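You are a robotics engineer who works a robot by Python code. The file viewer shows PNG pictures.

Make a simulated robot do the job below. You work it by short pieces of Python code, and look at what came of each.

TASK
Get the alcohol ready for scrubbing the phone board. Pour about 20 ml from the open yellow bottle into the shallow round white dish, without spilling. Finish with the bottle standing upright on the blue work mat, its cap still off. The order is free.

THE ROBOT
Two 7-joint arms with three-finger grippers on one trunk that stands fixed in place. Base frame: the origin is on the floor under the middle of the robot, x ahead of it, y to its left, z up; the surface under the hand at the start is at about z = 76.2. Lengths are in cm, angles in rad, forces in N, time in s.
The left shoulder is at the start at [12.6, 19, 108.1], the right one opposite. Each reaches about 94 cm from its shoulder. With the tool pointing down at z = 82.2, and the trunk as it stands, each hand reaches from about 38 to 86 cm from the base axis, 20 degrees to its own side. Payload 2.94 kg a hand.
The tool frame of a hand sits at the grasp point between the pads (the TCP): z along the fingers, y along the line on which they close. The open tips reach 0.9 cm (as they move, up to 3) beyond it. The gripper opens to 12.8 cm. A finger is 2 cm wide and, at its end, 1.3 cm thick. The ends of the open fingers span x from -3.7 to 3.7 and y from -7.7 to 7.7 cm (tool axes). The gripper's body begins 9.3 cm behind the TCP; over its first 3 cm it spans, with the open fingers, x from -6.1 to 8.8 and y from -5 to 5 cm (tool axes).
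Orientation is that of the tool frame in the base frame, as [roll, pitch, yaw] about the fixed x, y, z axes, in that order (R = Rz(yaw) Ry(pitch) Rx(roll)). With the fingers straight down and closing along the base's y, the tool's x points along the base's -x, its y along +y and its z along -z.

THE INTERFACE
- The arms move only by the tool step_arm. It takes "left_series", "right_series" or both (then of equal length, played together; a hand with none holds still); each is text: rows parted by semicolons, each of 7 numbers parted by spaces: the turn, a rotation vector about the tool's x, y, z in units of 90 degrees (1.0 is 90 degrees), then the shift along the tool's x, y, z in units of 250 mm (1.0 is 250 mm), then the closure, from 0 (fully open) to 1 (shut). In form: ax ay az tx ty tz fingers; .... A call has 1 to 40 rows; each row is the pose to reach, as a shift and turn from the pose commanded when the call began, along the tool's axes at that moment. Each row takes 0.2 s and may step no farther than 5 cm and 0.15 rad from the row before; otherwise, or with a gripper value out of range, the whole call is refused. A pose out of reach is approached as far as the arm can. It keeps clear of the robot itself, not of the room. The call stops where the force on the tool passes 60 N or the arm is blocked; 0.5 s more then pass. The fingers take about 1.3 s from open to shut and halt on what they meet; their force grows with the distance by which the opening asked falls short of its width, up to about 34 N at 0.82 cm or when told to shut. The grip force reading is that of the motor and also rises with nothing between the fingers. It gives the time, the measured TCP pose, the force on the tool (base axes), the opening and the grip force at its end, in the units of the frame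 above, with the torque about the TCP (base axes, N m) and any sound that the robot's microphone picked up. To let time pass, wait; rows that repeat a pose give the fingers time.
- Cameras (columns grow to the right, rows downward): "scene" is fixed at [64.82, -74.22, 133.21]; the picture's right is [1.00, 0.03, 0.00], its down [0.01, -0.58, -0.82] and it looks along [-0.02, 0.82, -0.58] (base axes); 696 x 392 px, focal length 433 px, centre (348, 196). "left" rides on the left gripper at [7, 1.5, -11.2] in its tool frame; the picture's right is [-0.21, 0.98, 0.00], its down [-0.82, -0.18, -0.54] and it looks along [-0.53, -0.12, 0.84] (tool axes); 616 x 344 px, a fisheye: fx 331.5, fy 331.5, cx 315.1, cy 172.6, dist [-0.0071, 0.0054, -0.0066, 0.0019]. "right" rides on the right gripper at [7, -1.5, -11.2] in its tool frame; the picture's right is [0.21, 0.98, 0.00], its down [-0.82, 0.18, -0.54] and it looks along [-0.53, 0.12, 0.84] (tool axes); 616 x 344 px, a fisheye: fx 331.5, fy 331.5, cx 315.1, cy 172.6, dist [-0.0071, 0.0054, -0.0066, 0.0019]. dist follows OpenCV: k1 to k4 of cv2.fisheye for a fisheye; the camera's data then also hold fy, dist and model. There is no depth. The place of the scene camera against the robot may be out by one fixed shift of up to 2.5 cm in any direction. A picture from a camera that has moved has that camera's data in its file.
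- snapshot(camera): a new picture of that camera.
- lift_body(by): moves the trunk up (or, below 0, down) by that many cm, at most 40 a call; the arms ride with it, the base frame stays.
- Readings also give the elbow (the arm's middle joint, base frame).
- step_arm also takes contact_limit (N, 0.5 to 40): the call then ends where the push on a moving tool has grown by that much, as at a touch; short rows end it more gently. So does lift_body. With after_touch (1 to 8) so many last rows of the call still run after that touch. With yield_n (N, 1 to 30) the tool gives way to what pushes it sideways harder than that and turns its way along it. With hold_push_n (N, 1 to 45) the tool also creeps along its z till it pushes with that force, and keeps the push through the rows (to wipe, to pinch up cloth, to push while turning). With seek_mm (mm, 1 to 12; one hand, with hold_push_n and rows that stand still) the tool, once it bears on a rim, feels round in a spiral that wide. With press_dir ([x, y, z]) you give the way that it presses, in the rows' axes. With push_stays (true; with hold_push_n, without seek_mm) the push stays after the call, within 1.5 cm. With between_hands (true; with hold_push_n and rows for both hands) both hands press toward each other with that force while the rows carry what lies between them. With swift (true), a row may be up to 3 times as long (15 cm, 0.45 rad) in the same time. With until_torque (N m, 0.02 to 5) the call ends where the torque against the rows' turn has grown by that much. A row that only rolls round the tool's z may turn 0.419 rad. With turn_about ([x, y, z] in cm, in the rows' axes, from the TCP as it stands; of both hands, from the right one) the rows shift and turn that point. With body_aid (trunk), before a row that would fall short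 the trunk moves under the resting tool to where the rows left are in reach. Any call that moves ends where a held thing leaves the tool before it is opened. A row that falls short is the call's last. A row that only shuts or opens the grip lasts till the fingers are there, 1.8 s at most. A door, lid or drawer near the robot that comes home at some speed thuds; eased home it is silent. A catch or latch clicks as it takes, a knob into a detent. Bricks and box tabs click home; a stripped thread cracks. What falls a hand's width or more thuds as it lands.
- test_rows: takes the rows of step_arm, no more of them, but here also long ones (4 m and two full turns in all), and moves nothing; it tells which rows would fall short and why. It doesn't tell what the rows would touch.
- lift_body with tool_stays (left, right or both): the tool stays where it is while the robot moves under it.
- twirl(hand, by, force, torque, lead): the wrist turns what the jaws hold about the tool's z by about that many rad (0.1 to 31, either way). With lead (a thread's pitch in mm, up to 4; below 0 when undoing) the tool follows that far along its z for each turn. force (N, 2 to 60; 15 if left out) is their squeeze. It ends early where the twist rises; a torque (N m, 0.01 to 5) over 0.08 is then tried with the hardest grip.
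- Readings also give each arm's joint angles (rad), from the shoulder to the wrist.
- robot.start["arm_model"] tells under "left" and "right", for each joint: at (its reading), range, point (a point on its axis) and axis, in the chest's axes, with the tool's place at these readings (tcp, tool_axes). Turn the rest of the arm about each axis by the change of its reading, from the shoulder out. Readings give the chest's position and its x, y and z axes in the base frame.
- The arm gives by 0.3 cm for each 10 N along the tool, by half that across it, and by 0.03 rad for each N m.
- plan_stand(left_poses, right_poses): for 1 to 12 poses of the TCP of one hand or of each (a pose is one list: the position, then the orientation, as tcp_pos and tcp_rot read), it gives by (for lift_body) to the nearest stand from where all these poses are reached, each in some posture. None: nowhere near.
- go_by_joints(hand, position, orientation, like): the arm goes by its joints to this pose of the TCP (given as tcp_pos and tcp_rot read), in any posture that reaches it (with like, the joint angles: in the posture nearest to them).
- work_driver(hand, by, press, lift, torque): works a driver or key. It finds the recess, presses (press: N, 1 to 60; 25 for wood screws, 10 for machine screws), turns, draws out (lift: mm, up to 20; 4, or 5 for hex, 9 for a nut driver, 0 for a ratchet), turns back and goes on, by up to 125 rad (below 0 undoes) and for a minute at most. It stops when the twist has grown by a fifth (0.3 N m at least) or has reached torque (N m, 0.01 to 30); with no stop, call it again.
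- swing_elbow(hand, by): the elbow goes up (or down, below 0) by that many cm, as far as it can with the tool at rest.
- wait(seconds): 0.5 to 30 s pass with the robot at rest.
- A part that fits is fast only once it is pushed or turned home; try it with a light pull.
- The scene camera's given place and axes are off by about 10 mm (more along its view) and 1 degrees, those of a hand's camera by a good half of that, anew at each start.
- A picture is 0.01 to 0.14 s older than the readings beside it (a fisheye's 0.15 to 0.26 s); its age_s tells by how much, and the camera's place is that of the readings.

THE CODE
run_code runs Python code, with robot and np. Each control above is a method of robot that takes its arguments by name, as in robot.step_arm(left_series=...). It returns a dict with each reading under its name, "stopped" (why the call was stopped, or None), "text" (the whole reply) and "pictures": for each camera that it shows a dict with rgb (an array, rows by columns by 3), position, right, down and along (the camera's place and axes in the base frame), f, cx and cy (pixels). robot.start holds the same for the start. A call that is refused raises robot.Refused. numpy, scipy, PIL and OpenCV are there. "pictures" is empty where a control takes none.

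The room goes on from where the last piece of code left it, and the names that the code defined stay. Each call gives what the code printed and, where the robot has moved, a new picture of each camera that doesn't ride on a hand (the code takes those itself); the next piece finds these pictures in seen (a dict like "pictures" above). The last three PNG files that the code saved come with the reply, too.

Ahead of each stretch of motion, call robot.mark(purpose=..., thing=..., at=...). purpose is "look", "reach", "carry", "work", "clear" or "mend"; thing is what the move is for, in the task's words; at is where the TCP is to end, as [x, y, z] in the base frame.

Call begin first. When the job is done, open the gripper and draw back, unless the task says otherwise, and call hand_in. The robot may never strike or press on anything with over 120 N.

Request:
begin()

```text
The code runs in /workdir/runs/start0.
t: 0.0
left_tcp_pos: [66.63, 21.34, 101.58]
left_tcp_rot: [3.141, -0.001, -3.141]
left_ft_force: [1.0, -1.1, -0.2]
left_ft_torque: [-0.02, 0.0, -0.02]
left_gripper_width: 12.81
left_grasp_force: 0.1
left_joint angles: [1.997, 1.148, -0.813, 1.442, 1.559, -2.011, 0.759]
left_elbow: [42.37, 39.86, 110.96]
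right_tcp_pos: [58.55, -36.02, 105.71]
right_tcp_rot: [3.141, 0.002, 3.141]
right_ft_force: [0.5, 0.2, 0.1]
right_ft_torque: [0.0, 0.01, 0.0]
right_gripper_width: 12.81
right_grasp_force: 0.0
right_joint angles: [1.93, 1.566, -0.784, 1.588, -1.398, 2.011, -2.578]
right_elbow: [31.49, -49.6, 114.74]
trunk travel left (down, up): [-28.1, 26.6]
chest position: [7.7, -0.09, 108.09]
chest axes: [[0.8145, 0.0, -0.5801], [0.0, 1.0, 0.0], [0.5801, 0.0, 0.8145]]
at 0 s; pictures: scene
```

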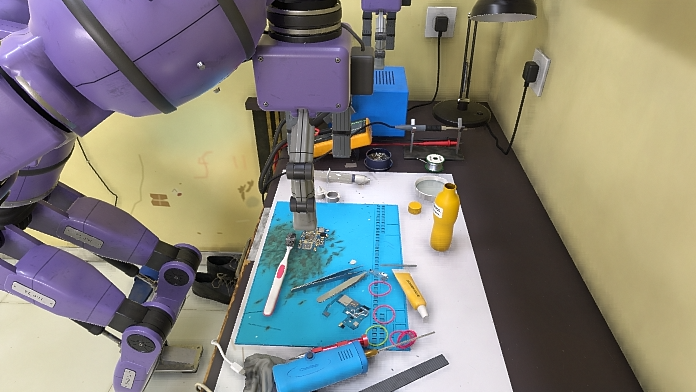

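```python
from PIL import Image
import cv2
print(robot.start.keys())
print(robot.start['arm_model'])
P={}
for c in ['scene','left','right']:
    r=robot.snapshot(camera=c)
    p=r['pictures'][c]; P[c]=p
    print(c,{k:v for k,v in p.items() if k!='rgb'})
def save(img,name,s=2,box=None):
    im=Image.fromarray(np.asarray(img).astype(np.uint8))
    if box: im=im.crop(box)
    im=im.resize((int(im.width*s),int(im.height*s)),Image.LANCZOS); im.save(name)
save(P['scene']['rgb'],'s.png',5,(330,140,530,300))
save(P['left']['rgb'],'l.png')
save(P['right']['rgb'],'r.png')
```

```text
dict_keys(['stopped', 'text', 't', 'left_tcp_pos', 'left_tcp_rot', 'left_ft_force', 'left_ft_torque', 'left_gripper_width', 'left_grasp_force', 'left_joint angles', 'left_elbow', 'right_tcp_pos', 'right_tcp_rot', 'right_ft_force', 'right_ft_torque', 'right_gripper_width', 'right_grasp_force', 'right_joint angles', 'right_elbow', 'trunk travel left (down, up)', 'chest position', 'chest axes', 'pictures', 'arm_model'])
{'left': {'at': [1.99666, 1.1486, -0.81332, 1.44112, 1.55858, -2.0101, 0.75852], 'range': [[-1.15192, 2.96706], [-0.40143, 2.56563], [-2.56563, 2.56563], [0.03491, 2.51327], [-2.86234, 2.86234], [-2.00713, 2.00713], [-3.00197, 3.00197]], 'point': [[2.0, 12.56, 0.0], [3.96, 18.96, 2.91], [10.54, 25.9, 8.18], [26.54, 39.89, 22.58], [31.43, 35.46, 31.63], [38.02, 21.25, 48.25], [41.21, 21.25, 43.77]], 'axis': [[0.0, -0.9553, -0.2955], [-0.4131, -0.2691, 0.87], [-0.602, -0.6361, -0.4827], [0.7696, -0.3013, -0.5629], [-0.2887, 0.6221, -0.7277], [-0.56, -0.7262, -0.3987], [-0.58, 0.0001, 0.8146]], 'slides': [False, False, False, False, False, False, False], 'tcp': [51.83, 21.24, 28.87], 'tool_axes': [[-0.8146, -0.0006, -0.58], [-0.0004, 1.0, -0.0004], [0.58, -0.0001, -0.8146]]}, 'right': {'at':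 [1.93033, 1.56521, -0.7833, 1.58808, -1.39783, 2.00992, -2.57733], 'range': [[-1.15192, 2.96706], [-0.40143, 2.56563], [-2.56563, 2.56563], [0.03491, 2.51327], [-2.86234, 2.86234], [-2.00713, 2.00713], [-3.00197, 3.00197]], 'point': [[2.0, -12.56, 0.0], [4.02, -19.0, 2.78], [7.09, -28.61, 6.97], [15.46, -49.56, 19.22], [20.4, -47.08, 28.95], [28.98, -36.03, 47.01], [32.18, -36.03, 42.54]], 'axis': [[0.0, -0.9553, 0.2955], [0.3518, -0.2766, -0.8943], [0.2816, -0.8798, 0.3829], [-0.8808, -0.0787, 0.4669], [0.3758, 0.4838, 0.7904], [-0.4354, 0.8451, -0.3103], [0.5807, 0.0002, -0.8141]], 'slides': [False, False, False, False, False, False, False], 'tcp': [42.8, -36.02, 27.64], 'tool_axes': [[-0.8141, 0.0002, -0.5807], [0.0, 1.0, 0.0003], [0.5807, 0.0002, -0.8141]]}}
scene {'position': array([ 64.82, -74.22, 133.21]), 'right': array([0.9997, 0.0254, 0.    ]), 'down': array([ 0.0147, -0.5766, -0.8169]), 'along': array([-0.0208,  0.8166, -0.5768]), 'f': 433.4, 'cx': 348.0, 'cy': 196.0, 'age_s': 0.065}
left {'position': array([ 59.5 ,  22.72, 112.74]), 'right': array([ 0.2137,  0.9769, -0.0013]), 'down': array([ 0.8217, -0.179 ,  0.5411]), 'along': array([ 0.5283, -0.1167, -0.8409]), 'f': 331.5, 'cx': 315.1, 'cy': 172.6, 'fy': 331.5, 'dist': array([-0.0071,  0.0054, -0.0066,  0.0019]), 'model': 'fisheye', 'age_s': 0.175}
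right {'position': array([ 51.52, -37.54, 117.  ]), 'right': array([-0.2145,  0.9767, -0.0013]), 'down': array([0.821 , 0.181 , 0.5414]), 'along': array([ 0.529 ,  0.115 , -0.8408]), 'f': 331.5, 'cx': 315.1, 'cy': 172.6, 'fy': 331.5, 'dist': array([-0.0071,  0.0054, -0.0066,  0.0019]), 'model': 'fisheye', 'age_s': 0.242}
at 0 s; pictures: s.png, l.png, r.png
```

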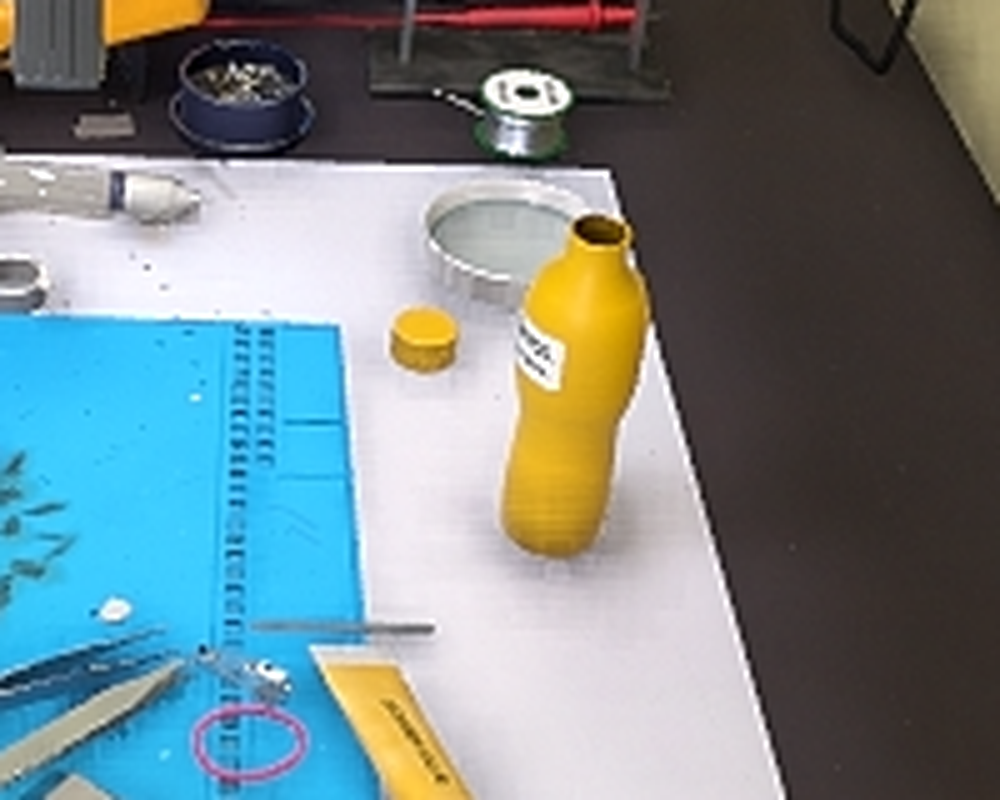

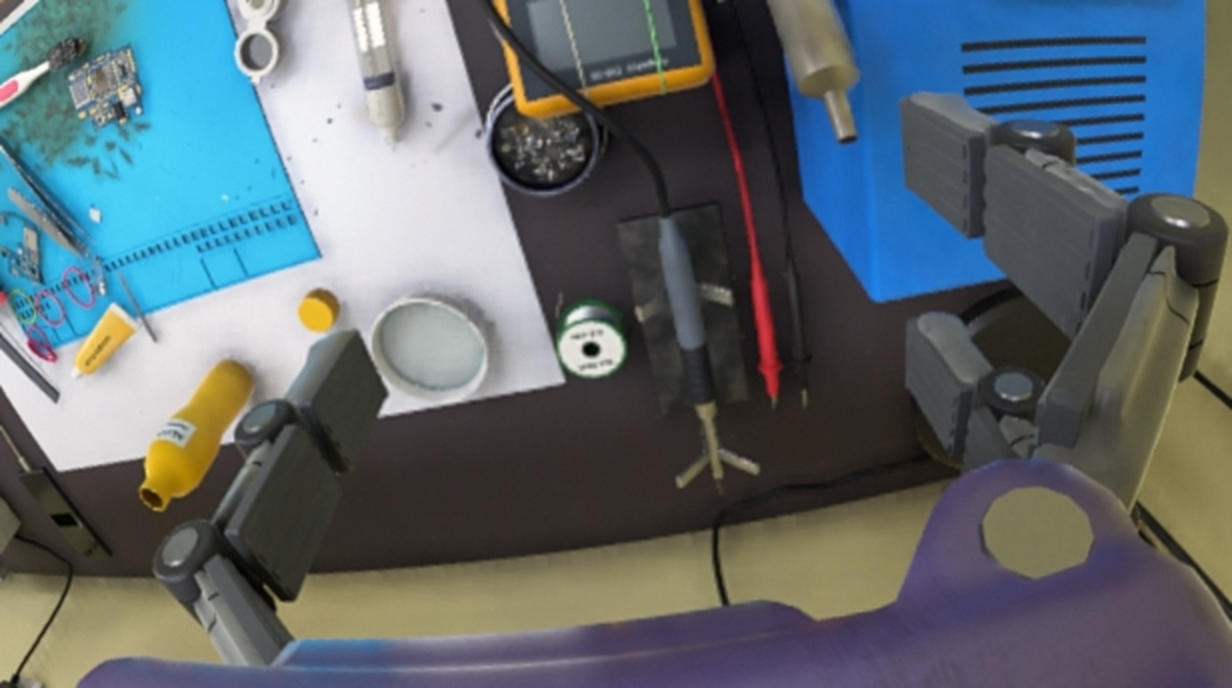

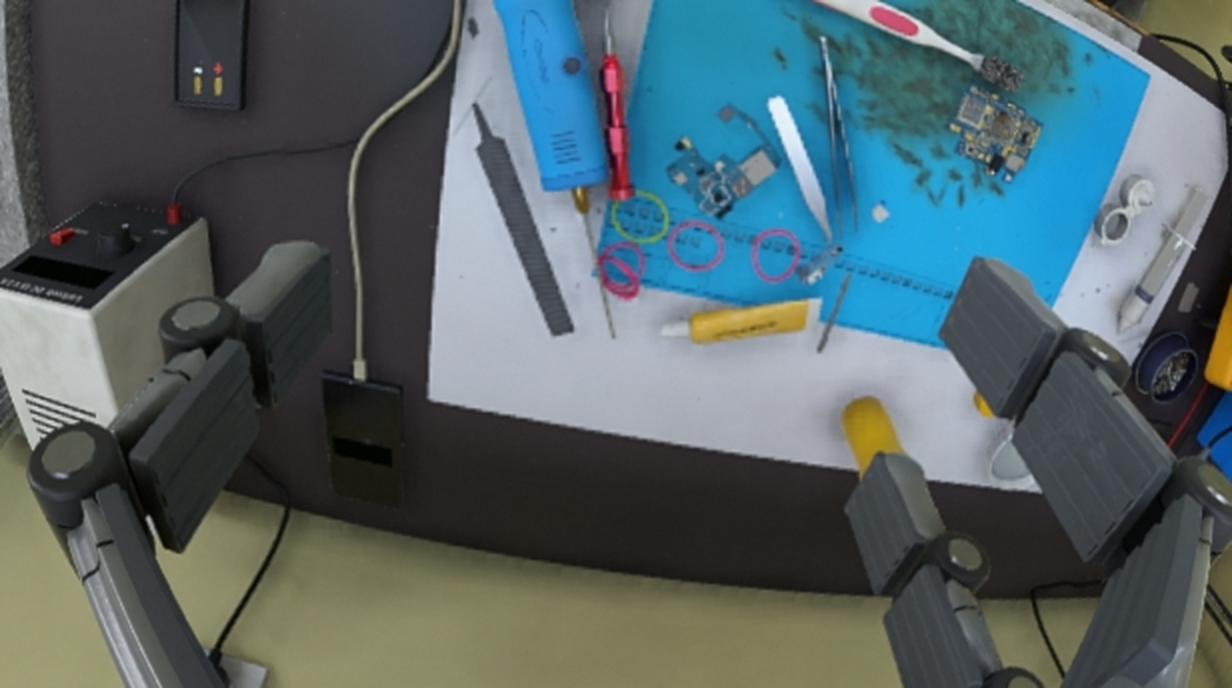

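```python
from scipy.spatial.transform import Rotation as Rot
def ray(p,u,v):
    if p.get('model')=='fisheye':
        K=np.array([[p['f'],0,p['cx']],[0,p['fy'],p['cy']],[0,0,1]])
        xy=cv2.fisheye.undistortPoints(np.array([[[u,v]]],float),K,np.array(p['dist'],float))[0,0]
    else: xy=[(u-p['cx'])/p['f'],(v-p['cy'])/p['f']]
    d=p['right']*xy[0]+p['down']*xy[1]+p['along']
    return d/np.linalg.norm(d)
def onz(p,u,v,z=76.2):
    d=ray(p,u,v); return p['position']+d*(z-p['position'][2])/d[2]
def proj(p,X):
    X=np.atleast_2d(X)-p['position']
    x=X@p['right'];y=X@p['down'];z=X@p['along']
    if p.get('model')=='fisheye':
        r=np.hypot(x,y);th=np.arctan2(r,z);k=p['dist']
        td=th*(1+k[0]*th**2+k[1]*th**4+k[2]*th**6+k[3]*th**8)
        s=td/np.maximum(r,1e-9)
        return np.c_[p['cx']+p['f']*x*s,p['cy']+p['fy']*y*s]
    return np.c_[p['cx']+p['f']*x/z,p['cy']+p['f']*y/z]
def tri(obs):
    A=np.zeros((3,3));b=np.zeros(3)
    for p,u,v in obs:
        d=ray(p,u,v);M=np.eye(3)-np.outer(d,d);A+=M;b+=M@p['position']
    X=np.linalg.solve(A,b)
    return X,[np.round(proj(p,X)[0]-[u,v],1) for p,u,v in obs]
def avg(cam,n=6):
    ps=[robot.snapshot(camera=cam)['pictures'][cam] for i in range(n)]
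    p=dict(ps[-1]);p['rgb']=np.mean([q['rgb'].astype(float) for q in ps],0).round().astype(np.uint8)
    return p
from PIL import ImageDraw
def grid(img,name,box,s=8,step=10,pts=None):
    im=Image.fromarray(np.asarray(img).astype(np.uint8)).crop(box)
    im=im.resize((im.width*s,im.height*s),Image.BICUBIC)
    d=ImageDraw.Draw(im)
    for u in range((box[0]+step-1)//step*step,box[2],step):
        x=(u-box[0]+.5)*s; d.line([(x,0),(x,8)],fill=(255,0,0)); d.text((x+2,8),str(u),fill=(255,0,0))
        for v in range((box[1]+step-1)//step*step,box[3],step):
            y=(v-box[1]+.5)*s; d.ellipse([x-1,y-1,x+1,y+1],fill=(255,0,0))
    for v in range((box[1]+step-1)//step*step,box[3],step):
        y=(v-box[1]+.5)*s; d.line([(0,y),(8,y)],fill=(255,0,0)); d.text((10,y-5),str(v),fill=(255,0,0))
    if pts is not None:
        for u,v in pts:
            x=(u-box[0]+.5)*s;y=(v-box[1]+.5)*s;d.ellipse([x-1,y-1,x+1,y+1],fill=(0,0,255))
    im.save(name)
for c in P: P[c]=avg(c)
grid(P['scene']['rgb'],'s.png',(395,165,485,265),10)
grid(P['left']['rgb'],'l.png',(55,130,260,270),6)
grid(P['right']['rgb'],'r.png',(390,150,560,270),6)
```

```text
at 0 s; pictures: s.png, l.png, r.png
```

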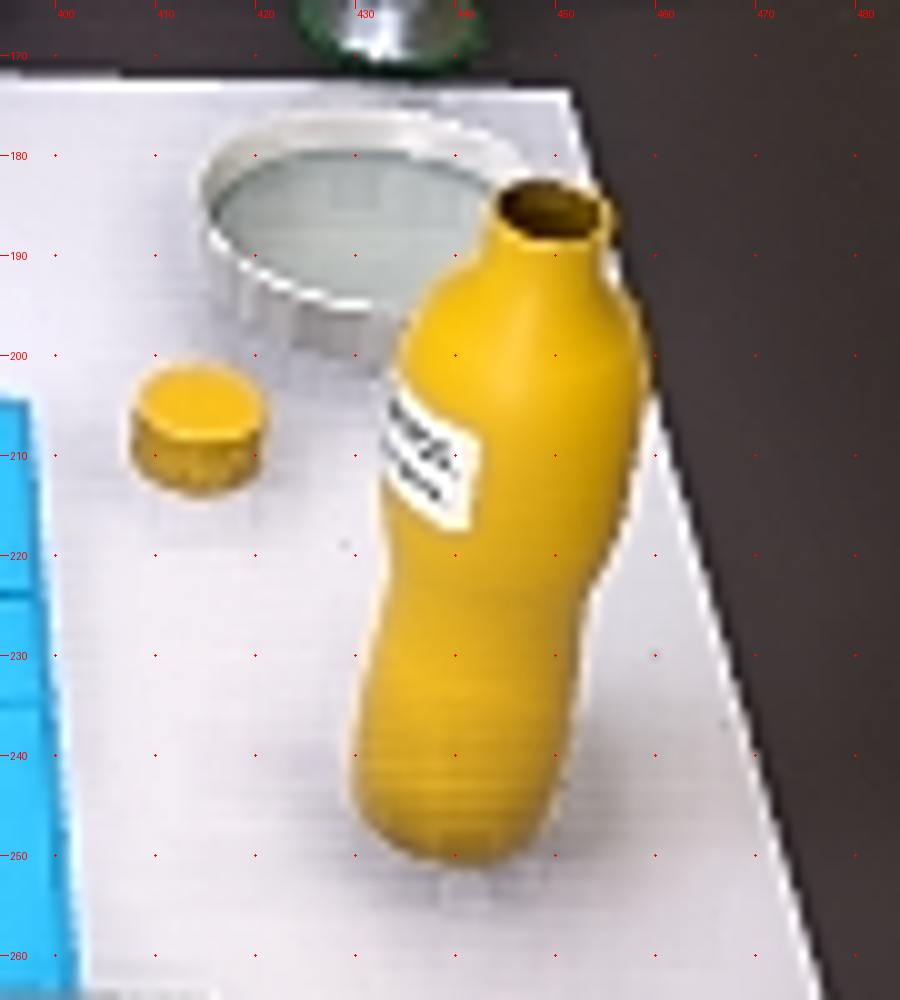

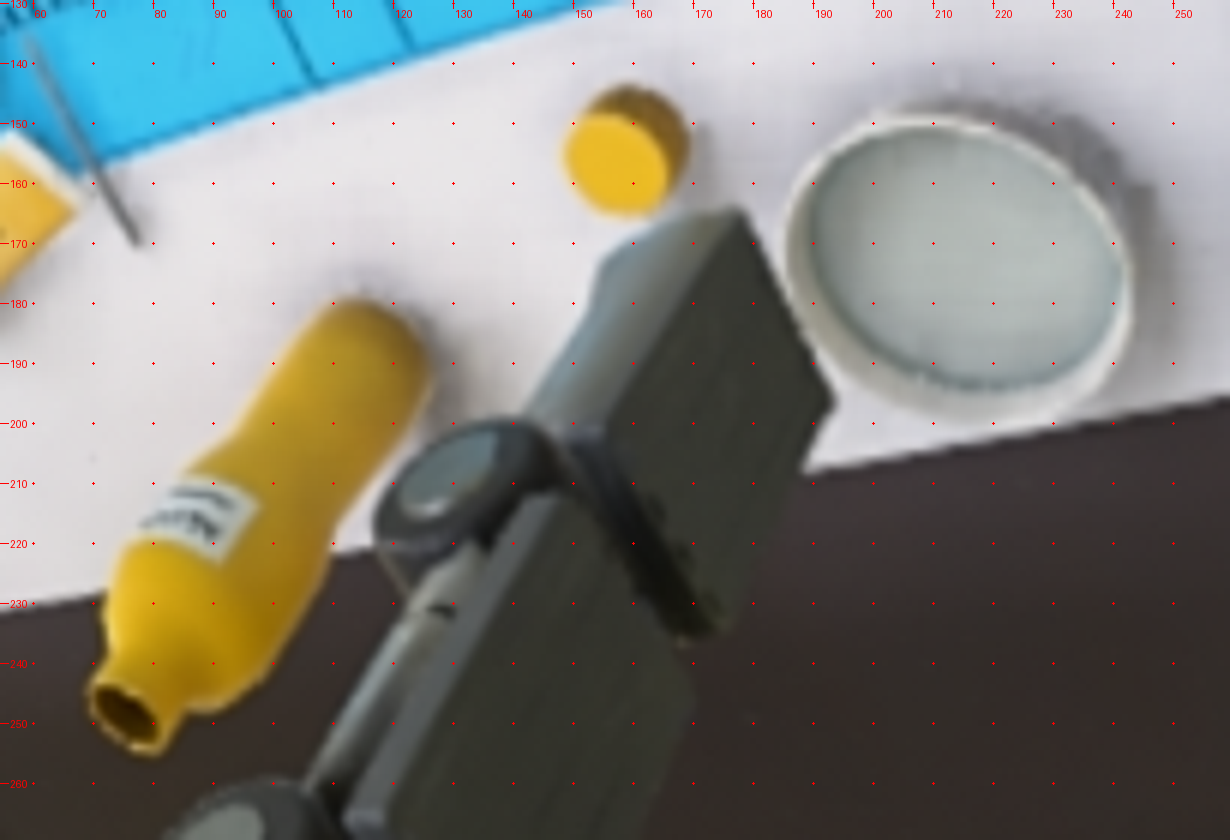

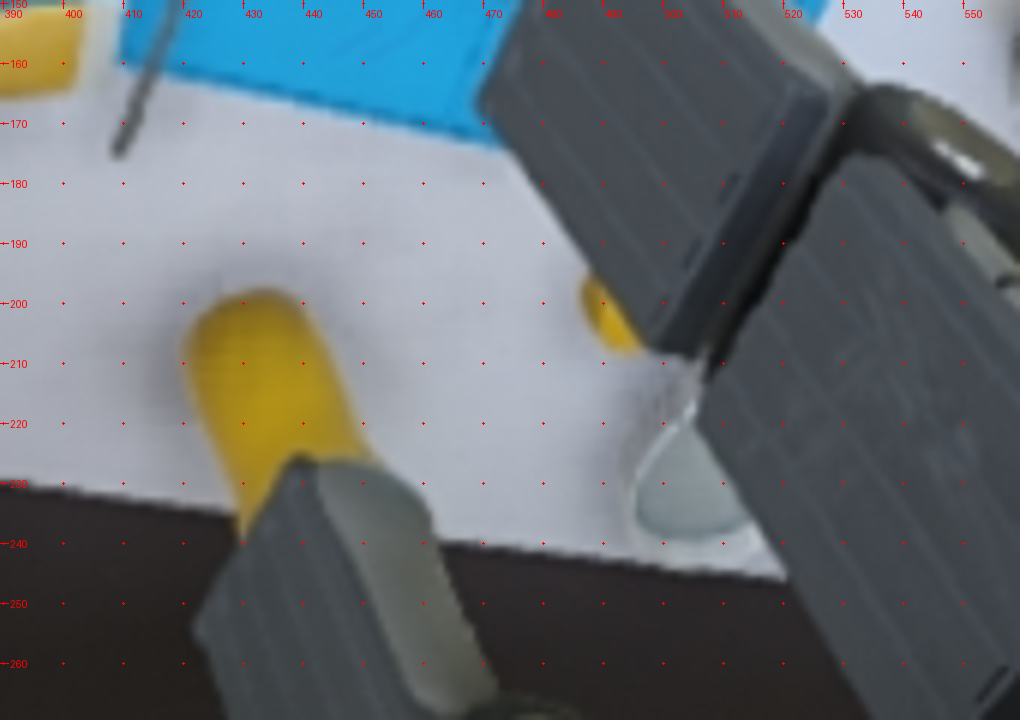

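```python
S,L,R=P['scene'],P['left'],P['right']
np.set_printoptions(precision=2,suppress=True,linewidth=150)
print('mouth',tri([(S,449.3,185.5),(L,75.5,248.5)]))
print('cap',tri([(S,414.4,204.6),(L,157,156.7)]))
print('dish',tri([(S,432,185.3),(L,214.2,174.3)]))
print('pin end',tri([(S,416.5,265.3),(L,77.3,170.3),(R,409,175.5)]))
print('pin end LR',tri([(L,77.3,170.3),(R,409,175.5)]))
for p,u,v in [(S,416.5,265.3),(L,77.3,170.3),(R,409,175.5)]: print(onz(p,u,v,76.5))
print('paper corner',tri([(S,451.3,173.5),(L,282,191.5)]))
print('mat corner',tri([(S,397.3,204.5),(L,160.5,128.5)]))
print('base',onz(S,440,243),onz(L,115,188.5),onz(R,431.5,207))
grid(S['rgb'],'s.png',(230,160,470,392),5,20)
grid(L['rgb'],'l.png',(0,0,300,250),4,20)
grid(R['rgb'],'r.png',(200,0,616,260),3,20)
```

```text
mouth (array([ 79.51, -11.9 ,  90.88]), [array([-7.3,  3.9]), array([ 3.5, 10.6])])
cap (array([75.51, -1.22, 79.14]), [array([-6.4,  2.1]), array([ 3.5, 10.1])])
dish (array([79.91,  5.56, 79.26]), [array([-6.7,  3. ]), array([ 3.8, 11.9])])
pin end (array([ 74.43, -18.05,  77.56]), [array([-7. ,  4.4]), array([1.8, 5.7]), array([2.1, 3.8])])
pin end LR (array([ 73.86, -18.43,  77.09]), [array([0.2, 1.5]), array([ 0.4, -1.6])])
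[ 76.01 -15.83  76.5 ]
[ 73.84 -18.96  76.5 ]
[ 74.47 -18.12  76.5 ]
paper corner (array([85.6 , 12.91, 77.56]), [array([-6.4,  3.7]), array([ 3.8, 12. ])])
mat corner (array([72.21,  0.44, 78.03]), [array([-5.9,  1.5]), array([3.4, 9.5])])
base [81.36 -9.15 76.2 ] [ 78.69 -13.48  76.2 ] [ 79.65 -11.77  76.2 ]
at 0 s; pictures: s.png, l.png, r.png
```

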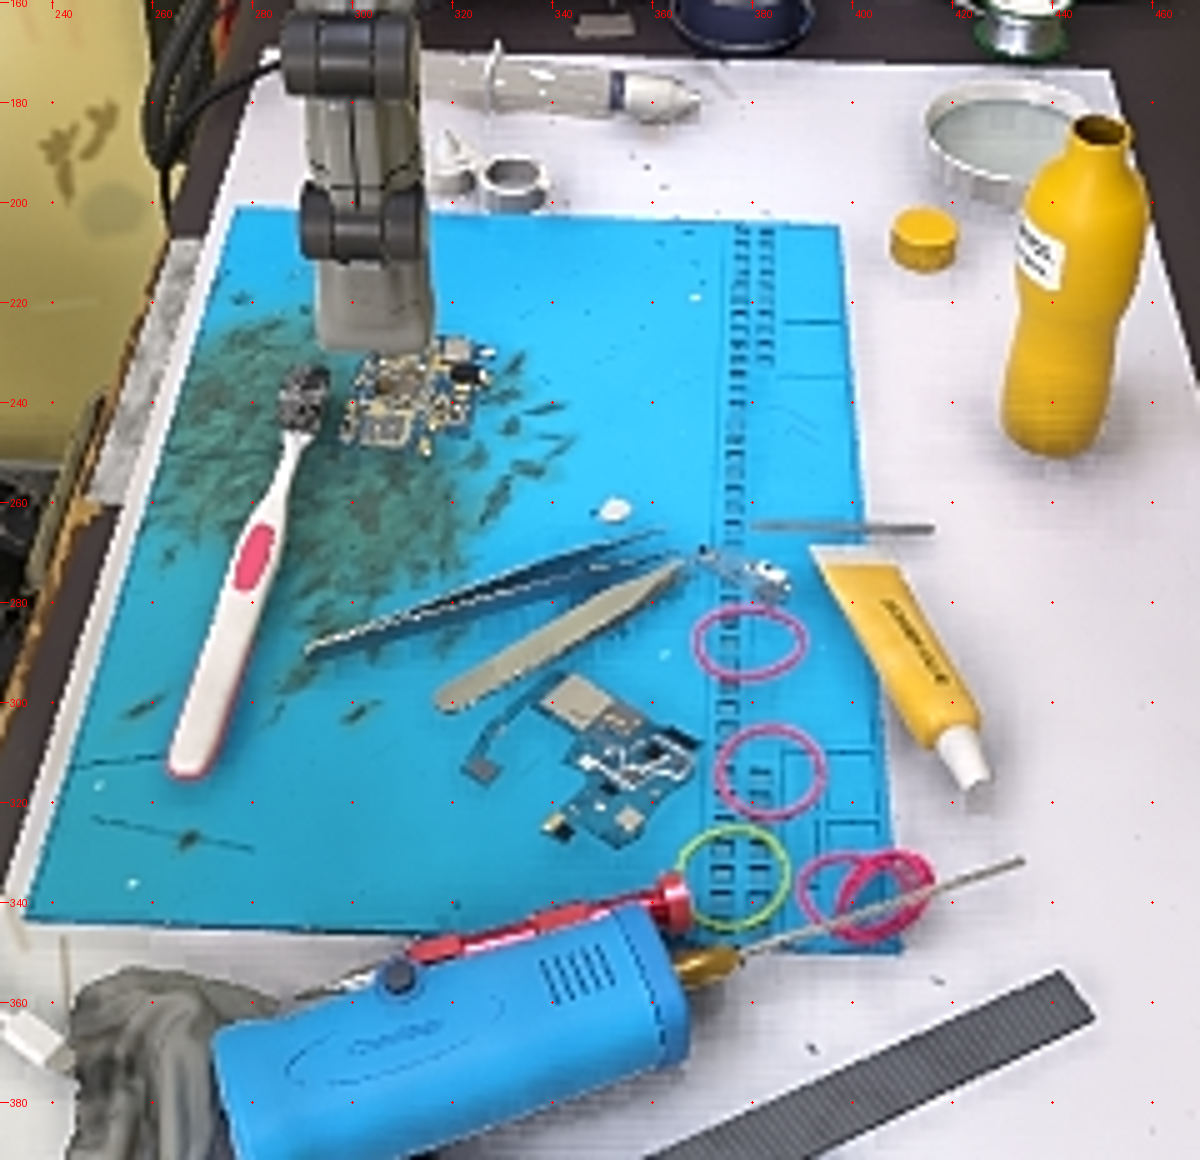

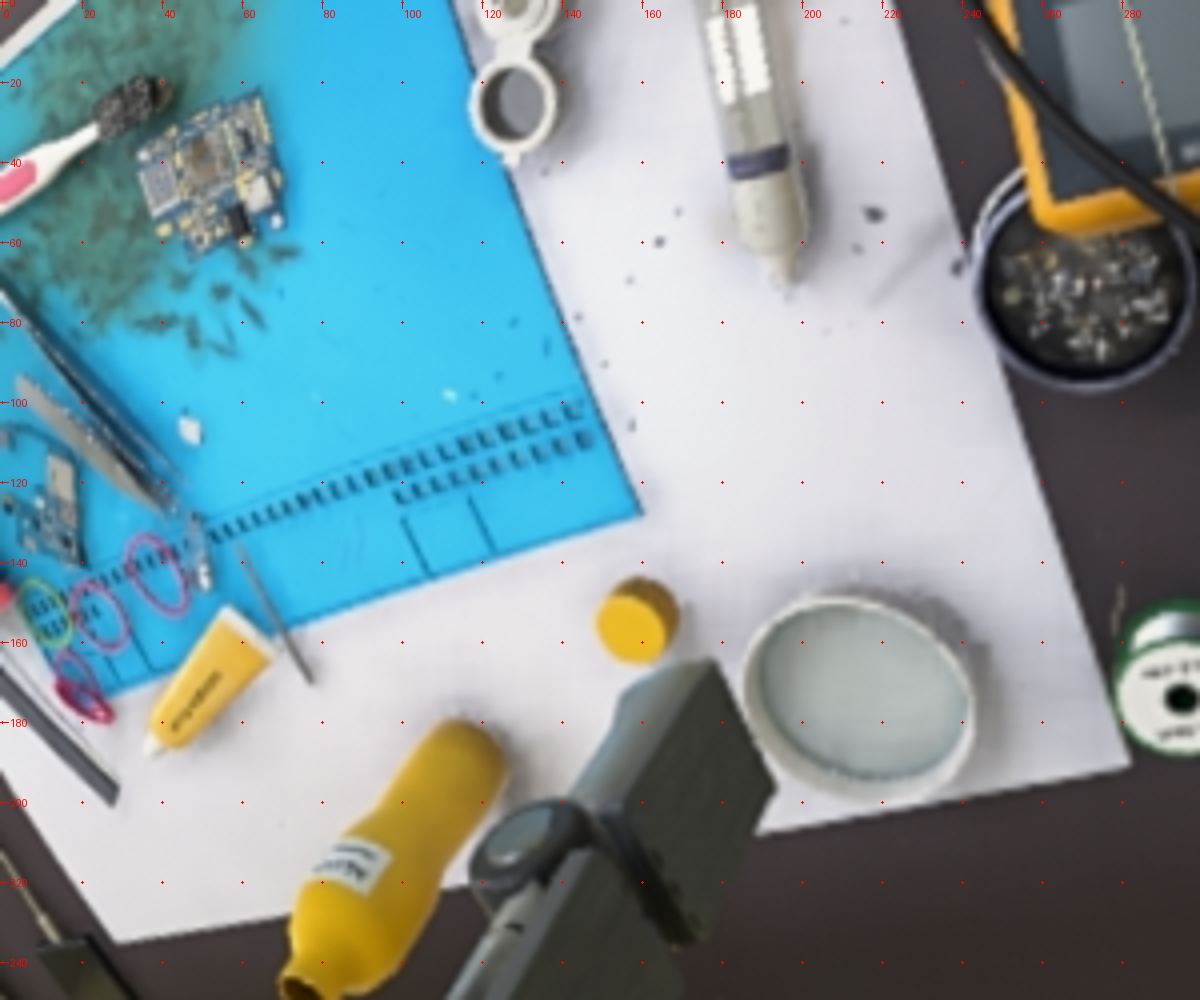

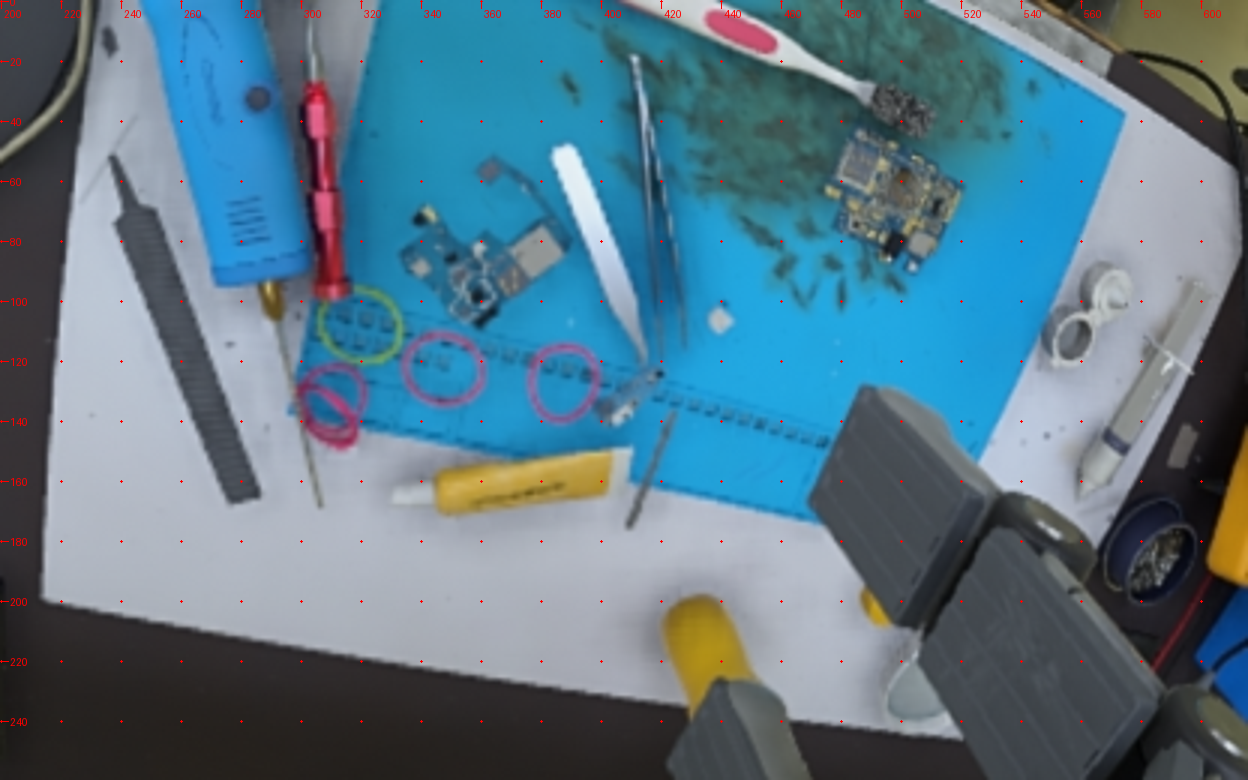

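```python
from scipy.optimize import least_squares
feats={
'chip':({'S':(352.5,261.3),'L':(47,107),'R':(439.7,106)},0.4),
'pin':({'S':(416.5,265.3),'L':(77.3,170.3),'R':(409,175.5)},0.4),
'pin2':({'S':(380,264.7),'L':(58.5,134.5),'R':(424,136.5)},0.4),
'matFR':({'S':(397.3,204.5),'L':(160.3,128)},0.3),
'matFL':({'S':(276.5,201),'R':(574.5,37.5)},0.3),
'papF':({'S':(451.3,173.5),'L':(282,191)},0.0),
'papN':({'L':(29,235),'R':(213.5,199.7)},0.0),
'r1':({'S':(379.5,288),'L':(39,143),'R':(387.5,127.3)},0.4),
'r2':({'S':(383.5,314),'L':(24.5,153),'R':(347.7,122.5)},0.4),
'r3':({'S':(376,335),'L':(10.5,152.5),'R':(319.7,108)},0.4),
'f1':({'S':(441.5,353.5),'L':(29,196),'R':(286.5,164.5)},0.3),
'f2':({'S':(448.5,363.5),'L':(28.5,201),'R':(276,167.5)},0.3),
'needle':({'S':(434,331.7),'R':(306.3,168.5)},None),
'dot':({'S':(368.5,219),'L':(112,98)},0.3),
'loupe':({'S':(332,194),'L':(127.5,26),'R':(557,112.5)},None),
'syr':({'S':(369.5,179.7),'L':(196.5,71),'R':(559.5,165)},None),
'matNR':({'S':(410,350),'R':(295.5,137)},0.3),
'mouth':({'S':(449.3,185.5),'L':(75.5,248.5)},None),
'cap':({'S':(414.4,204.6),'L':(157,156.7)},None),
'dish':({'S':(432,185.3),'L':(214.2,174.3)},None),
}
cams={'S':S,'L':L,'R':R}
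def adj(p,d):
    # d: rotvec(3), shift(3) in camera axes
    M=np.c_[p['right'],p['down'],p['along']]
    U,_,Vt=np.linalg.svd(M);M=U@Vt
    M2=M@Rot.from_rotvec(d[:3]).as_matrix()
    q=dict(p);q['right'],q['down'],q['along']=M2.T;q['position']=p['position']+M@d[3:6]
    return q
names=list(feats)
X0=np.array([tri([(cams[c],*uv) for c,uv in feats[n][0].items()])[0] for n in names])
def res(x):
    D={c:x[6*i:6*i+6] for i,c in enumerate('SLR')}
    zt=x[18];X=x[19:].reshape(-1,3);r=[]
    C={c:adj(cams[c],D[c]) for c in D}
    for n,Xi in zip(names,X):
        for c,uv in feats[n][0].items(): r+=list((proj(C[c],Xi)[0]-uv)/0.6)
        if feats[n][1] is not None: r.append((Xi[2]-zt-feats[n][1])/0.15)
    r+=list(D['S'][:3]/0.012)+list(D['S'][3:]/1.5)
    for c in 'LR': r+=list(D[c][:3]/0.007)+list(D[c][3:]/0.4)
    r.append((zt-76.25)/0.15)
    return np.array(r)
sol=least_squares(res,np.r_[np.zeros(18),76.2,X0.ravel()],loss='soft_l1')
x=sol.x;print(sol.cost,len(sol.fun),len(x),x[18])
D={c:x[6*i:6*i+6] for i,c in enumerate('SLR')}
for c in D: print(c,np.degrees(D[c][:3]),D[c][3:])
C={c:adj(cams[c],D[c]) for c in D}
for n,Xi in zip(names,x[19:].reshape(-1,3)): print(n,Xi,[proj(C[c],Xi)[0]-uv for c,uv in feats[n][0].items()])
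print('base',onz(C['S'],440,243),onz(C['L'],115,188.5),onz(C['R'],431.5,207))
```

```text
7.996697206204434 133 79 76.2576806536062
S [-0.22 -0.86 -0.58] [-0.51  1.85  0.53]
L [-0.13  0.32  0.18] [ 0.07  0.24 -0.43]
R [ 0.22 -0.28  0.07] [-0.04 -0.2   0.37]
chip [ 62.64 -18.35  76.72] [array([-0.03,  0.17]), array([ 0.01, -0.28]), array([-0.04,  0.24])]
pin [ 74.03 -18.78  76.69] [array([-0.06, -0.06]), array([0.12, 0.04]), array([-0.1 , -0.08])]
pin2 [ 67.49 -18.87  76.62] [array([-0.43,  0.01]), array([0.11, 0.52]), array([ 0.05, -0.07])]
matFR [71.55 -0.41 76.48] [array([ 0.03, -0.21]), array([-0.09,  0.02])]
matFL [45.7  -0.42 76.56] [array([ 0.08, -0.03]), array([ 0.  , -0.06])]
papF [84.89 12.75 76.23] [array([-0.21,  0.01]), array([0.01, 0.15])]
papN [ 85.16 -46.98  76.3 ] [array([ 0.17, -0.17]), array([-0.07,  0.03])]
r1 [ 67.38 -24.44  76.68] [array([-0.  , -0.01]), array([0.07, 0.04]), array([-0.01, -0.06])]
r2 [ 67.93 -29.86  76.68] [array([ 0.03, -0.01]), array([0.07, 0.08]), array([ 0.01, -0.11])]
r3 [ 66.71 -33.9   76.75] [array([0.02, 0.04]), array([ 0.24, -0.02]), array([-0.02, -0.1 ])]
f1 [ 76.11 -36.58  76.57] [array([-0.14,  0.28]), array([-0.05,  0.28]), array([0.26, 0.05])]
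f2 [ 76.99 -38.01  76.47] [array([ 0.36, -0.21]), array([-0.46, -0.39]), array([-0.04,  0.02])]
needle [ 75.22 -33.9   78.05] [array([ 0.16, -0.14]), array([-0.06, -0.2 ])]
dot [65.46 -5.73 76.53] [array([ 0.06, -0.08]), array([-0.05, -0.02])]
loupe [57.58  1.16 77.54] [array([0.2 , 0.36]), array([-0.14, -0.35]), array([0.05, 0.39])]
syr [65.68  7.7  77.34] [array([ 0.39, -0.34]), array([-0.03, -0.06]), array([-0.11, -0.26])]
matNR [ 71.61 -36.15  76.55] [array([-0.17,  0.09]), array([0.03, 0.18])]
mouth [ 78.92 -12.81  89.9 ] [array([ 0.01, -0.  ]), array([-0.  , -0.01])]
cap [74.92 -2.03 77.7 ] [array([-0.05,  0.02]), array([0.01, 0.03])]
dish [79.29  5.08 77.84] [array([-0.29,  0.12]), array([0.06, 0.17])]
base [ 79.1 -12.1  76.2] [ 79.01 -13.53  76.2 ] [ 79.24 -12.46  76.2 ]
at 0 s; pictures: none, as the robot has not moved
```

```python
def circ(c,r,n=60,Rm=np.eye(3)):
    a=np.linspace(0,2*np.pi,n,endpoint=False)
    return np.array(c)+(np.c_[r*np.cos(a),r*np.sin(a),0*a])@Rm.T
# dish rim
for c,pts in [('L',[(186,170),(210,149.5),(243,177),(217,199.5),(195,153.5),(234,158),(237,193)]),('S',[(414.5,184),(431,195),(431,175.7),(420,191.8)])]:
    print(c,[np.round(np.linalg.norm(onz(C[c],u,v,77.84)[:2]-[79.29,5.08]),2) for u,v in pts])
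for z in [76.4,76.6,76.8,77.0]:
    print(z,[np.round(np.linalg.norm(onz(C[c],u,v,z)[:2]-[79.29,5.08]),2) for c,u,v in [('L',218,194.7),('L',189.5,168),('L',200,187.5),('S',431,179.3),('S',420,181.5)]])
# bottle silhouette in scene
img=cv2.resize(S['rgb'],None,fx=4,fy=4,interpolation=cv2.INTER_CUBIC).astype(float)
yel=(img[...,0]-img[...,2])/(img[...,0]+1)
from scipy.ndimage import map_coordinates
B=np.array([78.97,-12.8])
for c in 'SL':
    im=cams[c]['rgb'].astype(float); ye=(im[...,0]-im[...,2])
    v=np.r_[B,0]-C[c]['position'];v[2]=0;v/=np.linalg.norm(v);t=np.array([v[1],-v[0],0])
    out=[]
    for h in np.arange(0.25,14,0.5):
        s=np.linspace(-4,4,321)
        uv=proj(C[c],np.r_[B,76.25+h]+s[:,None]*t)
        val=map_coordinates(ye,[uv[:,1],uv[:,0]],order=1)
        k=np.where(val>65)[0]
        if len(k): out.append((h,s[k[0]],s[k[-1]],s[k[-1]]-s[k[0]]))
    print(c);print(np.array(out))
```

```text
L [np.float64(3.98), np.float64(3.75), np.float64(3.9), np.float64(4.16), np.float64(3.84), np.float64(3.92), np.float64(4.04)]
S [np.float64(3.77), np.float64(3.72), np.float64(3.99), np.float64(3.81)]
76.4 [np.float64(4.43), np.float64(4.01), np.float64(4.41), np.float64(4.72), np.float64(4.21)]
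76.6 [np.float64(4.27), np.float64(3.92), np.float64(4.25), np.float64(4.4), np.float64(3.98)]
76.8 [np.float64(4.12), np.float64(3.84), np.float64(4.09), np.float64(4.09), np.float64(3.75)]
77.0 [np.float64(3.96), np.float64(3.76), np.float64(3.93), np.float64(3.78), np.float64(3.54)]
S
[[ 0.25 -1.85  1.65  3.5 ]
 [ 0.75 -1.92  1.75  3.67]
 [ 1.25 -1.95  1.8   3.75]
 [ 1.75 -1.98  1.83  3.8 ]
 [ 2.25 -1.98  1.83  3.8 ]
 [ 2.75 -1.95  1.8   3.75]
 [ 3.25 -1.95  1.78  3.73]
 [ 3.75 -1.92  1.75  3.67]
 [ 4.25 -1.88  1.73  3.6 ]
 [ 4.75 -1.82  1.68  3.5 ]
 [ 5.25 -1.77  1.68  3.45]
 [ 5.75 -1.85  1.75  3.6 ]
 [ 6.25 -1.95  1.88  3.82]
 [ 6.75 -2.05  1.98  4.03]
 [ 7.25 -0.57  2.05  2.63]
 [ 7.75 -0.6   2.08  2.67]
 [ 8.25 -0.57  2.08  2.65]
 [ 8.75 -1.05  2.1   3.15]
 [ 9.25 -1.8   2.1   3.9 ]
 [ 9.75 -2.15  2.12  4.28]
 [10.25 -2.22  2.15  4.38]
 [10.75 -2.12  2.1   4.23]
 [11.25 -1.98  1.95  3.93]
 [11.75 -1.77  1.78  3.55]
 [12.25 -1.42  1.33  2.75]
 [12.75 -1.1   1.03  2.12]
 [13.25 -1.02  1.08  2.1 ]
 [13.75 -0.4   1.05  1.45]]
L
[[ 0.25 -1.55  1.78  3.33]
 [ 0.75 -1.65  1.88  3.52]
 [ 1.25 -1.73  1.95  3.68]
 [ 1.75 -1.75  1.98  3.73]
 [ 2.25 -1.77  2.    3.77]
 [ 2.75 -1.75  1.98  3.73]
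 [ 3.25 -1.75  1.95  3.7 ]
 [ 3.75 -1.73  1.93  3.65]
 [ 4.25 -1.7   1.88  3.57]
 [ 4.75 -1.65  1.85  3.5 ]
 [ 5.25 -1.62  1.8   3.43]
 [ 5.75 -1.67  1.83  3.5 ]
 [ 6.25 -1.8   1.93  3.73]
 [ 6.75 -2.    2.03  4.03]
 [ 7.25 -2.1   0.15  2.25]
 [ 7.75 -2.12  0.15  2.28]
 [ 8.25 -2.15  0.15  2.3 ]
 [ 8.75 -2.17  0.38  2.55]
 [ 9.25 -2.17  1.65  3.83]
 [ 9.75 -2.17  2.1   4.28]
 [10.25 -2.17  2.23  4.4 ]
 [10.75 -2.1   2.15  4.25]
 [11.25 -1.98  2.    3.98]
 [11.75 -1.8   1.88  3.67]
 [12.25 -1.42  1.53  2.95]
 [12.75 -1.12  1.2   2.33]
 [13.25 -1.1   1.12  2.22]
 [13.75 -1.05  0.98  2.03]]
at 0 s; pictures: none, as the robot has not moved
```

```python
r=robot.snapshot(camera='left');print(r['text'],r.keys())
L2=avg('left',20);S2=avg('scene',20)
def stretch(a,lo,hi): return np.clip((a.astype(float)-lo)/(hi-lo)*255,0,255)
dc=[79.29,5.08]
grid(stretch(L2['rgb'],100,255),'l.png',(175,135,255,210),12)
grid(stretch(S2['rgb'],100,255),'s.png',(405,168,460,208),18)
save(S2['rgb'],'f.png',2)
```

```text
taken dict_keys(['stopped', 'text', 'taken', 'pictures'])
at 0 s; pictures: l.png, s.png, f.png
```

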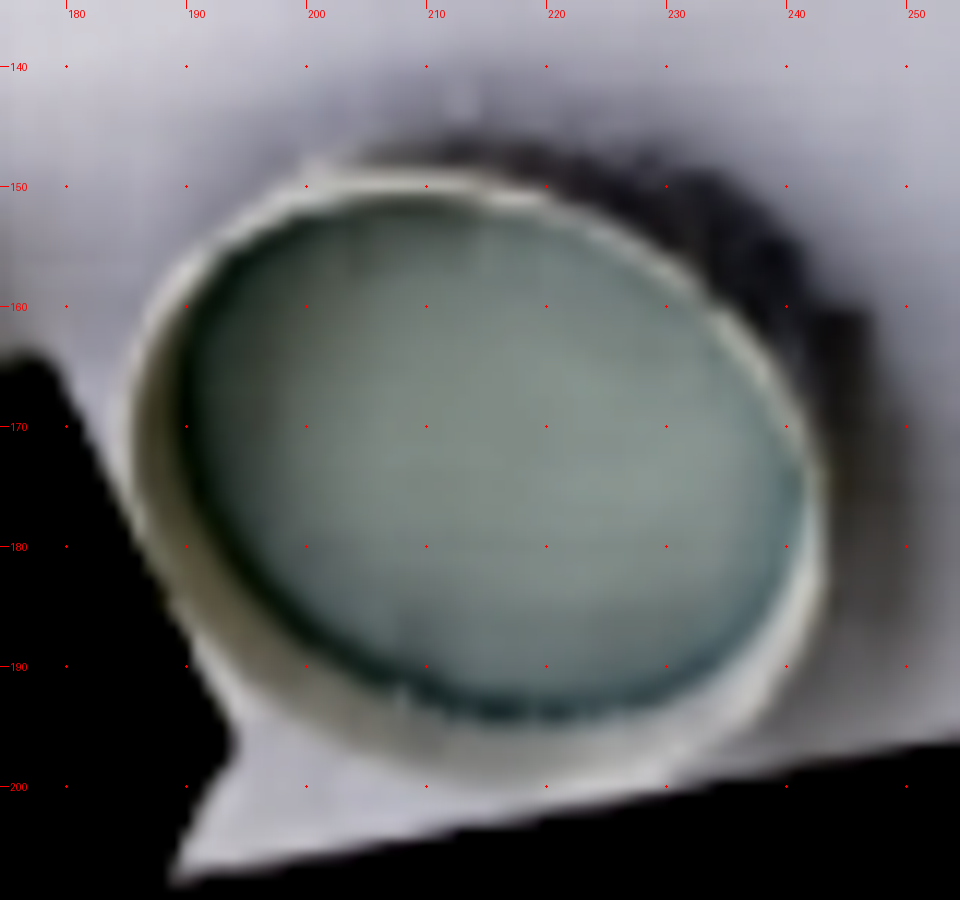

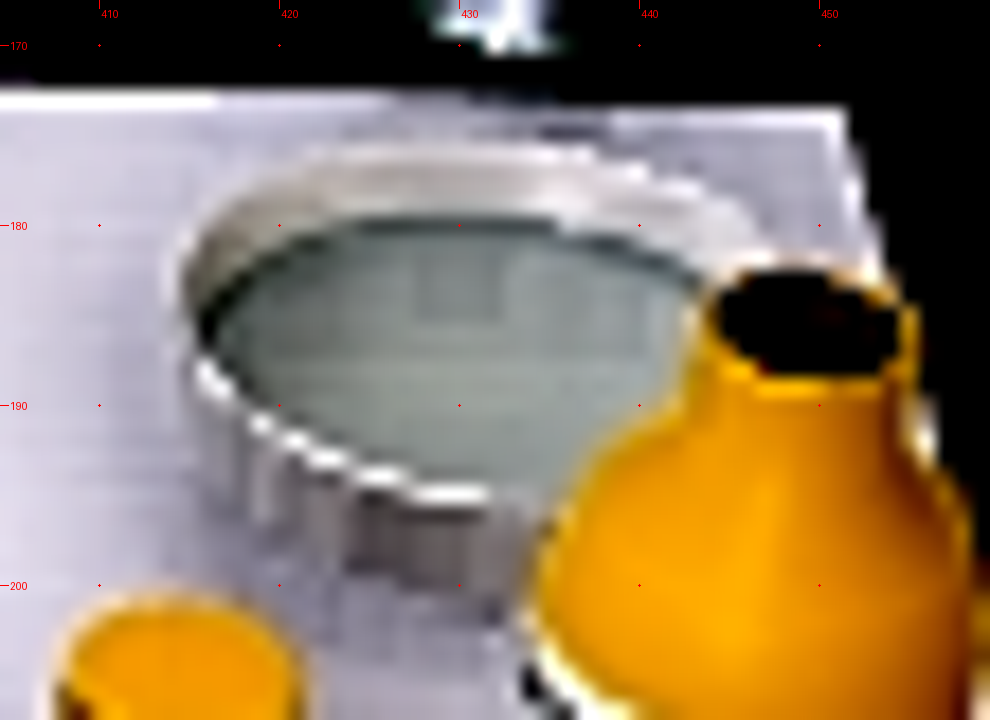

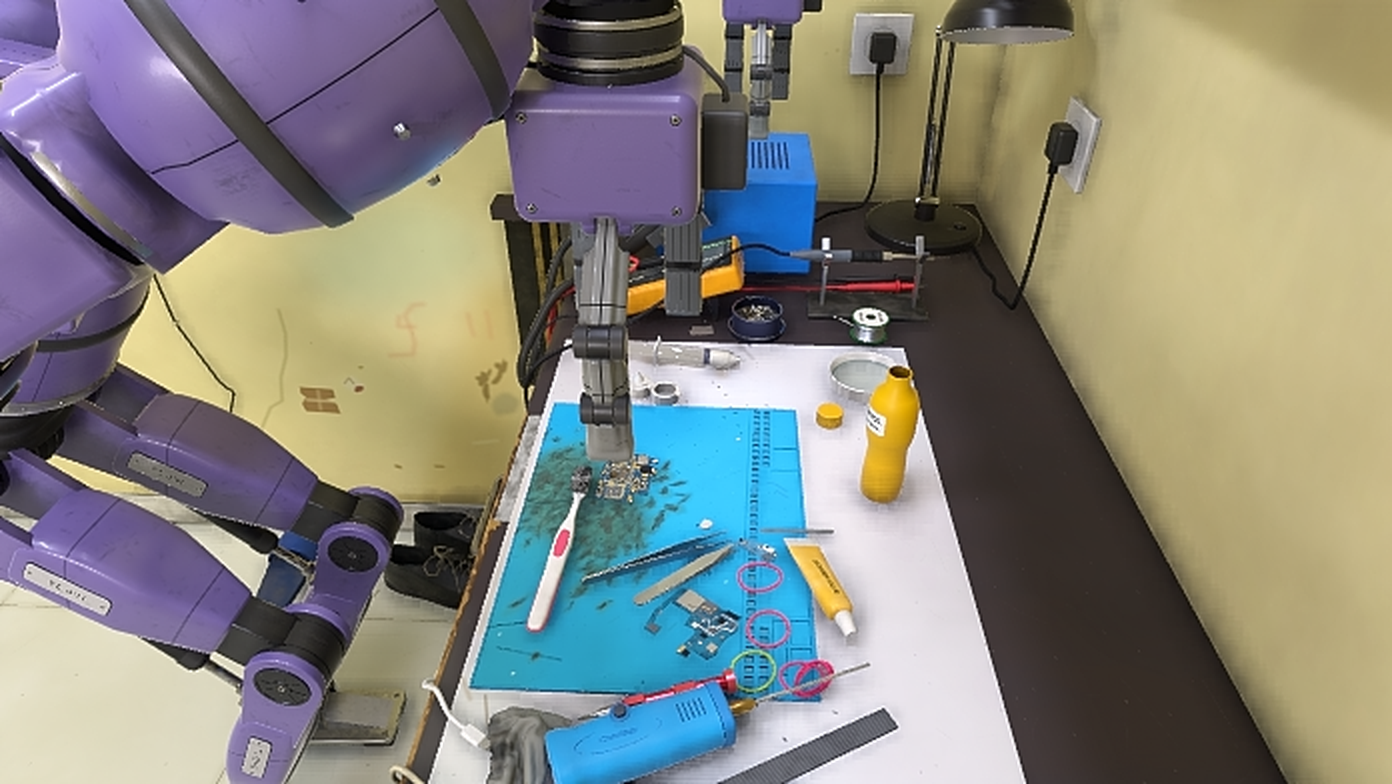

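```python
def gl(x,y): return (175+x/12-.5,135+y/12-.5)
def gs(x,y): return (405+x/18-.5,168+y/18-.5)
rimL=[gl(*q) for q in [(400,180),(300,192),(190,272),(135,365),(122,440),(520,198),(620,243),(720,318),(785,405),(818,490),(820,570),(785,690),(720,755),(620,785)]]
rimS=[gs(*q) for q in [(208,372),(262,425),(325,460),(390,477),(455,494),(180,280),(240,195),(330,160),(440,147),(570,155),(680,188),(755,235)]]
flL=[gl(*q) for q in [(168,400),(180,500),(230,590),(310,658),(400,703),(520,724),(620,715),(720,670),(780,590)]]
flS=[gs(*q) for q in [(210,305),(260,258),(330,228),(450,214),(620,231),(690,264)]]
def resd(x):
    r=[]
    for c,pts,z,rr in [('L',rimL,x[2],x[3]),('S',rimS,x[2],x[3]),('L',flL,x[4],x[5]),('S',flS,x[4],x[5])]:
        r+=[np.linalg.norm(onz(C[c],u,v,z)[:2]-x[:2])-rr for u,v in pts]
    return r
sd=least_squares(resd,[79.3,5.1,77.8,3.9,76.8,3.7]);print(sd.x,np.std(sd.fun))
AM=robot.start['arm_model']
st=robot.start
def fk(q,hand='right',rd=None,full=False):
    rd=rd or st
    m=AM[hand];Rm=np.eye(3);t=np.zeros(3);pts=[];axs=[]
    for i in range(7):
        a=np.array(m['axis'][i]);a/=np.linalg.norm(a);p=np.array(m['point'][i])
        pts.append(Rm@p+t);axs.append(Rm@a)
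        Ri=cv2.Rodrigues(a*(q[i]-m['at'][i]))[0]
        t=Rm@(p-Ri@p)+t;Rm=Rm@Ri
    Cx=np.array(rd['chest axes']).T;c0=np.array(rd['chest position'])
    pos=Cx@(Rm@np.array(m['tcp'])+t)+c0;Rt=Cx@Rm@np.array(m['tool_axes']).T
    if full: return pos,Rt,np.array(pts)@Cx.T+c0,np.array(axs)@Cx.T
    return pos,Rt
print(fk(st['right_joint angles'],full=True))
```

```text
[79.47  4.89 78.01  4.   77.2   3.7 ] 0.07552518691262786
(array([ 58.56, -36.17, 105.75]), array([[-1.,  0., -0.],
       [ 0.,  1., -0.],
       [ 0., -0., -1.]]), array([[  9.33, -12.65, 106.93],
       [ 12.59, -19.09, 108.02],
       [ 17.51, -28.7 , 109.66],
       [ 31.42, -49.66, 114.78],
       [ 41.09, -47.19, 119.83],
       [ 58.58, -36.15, 129.54],
       [ 58.58, -36.16, 124.05]]), array([[ 0.17, -0.96,  0.24],
       [-0.23, -0.28, -0.93],
       [ 0.45, -0.88,  0.15],
       [-0.45, -0.08,  0.89],
       [ 0.77,  0.48,  0.42],
       [-0.53,  0.85, -0.  ],
       [-0.  , -0.  , -1.  ]]))
at 0 s; pictures: none, as the robot has not moved
```

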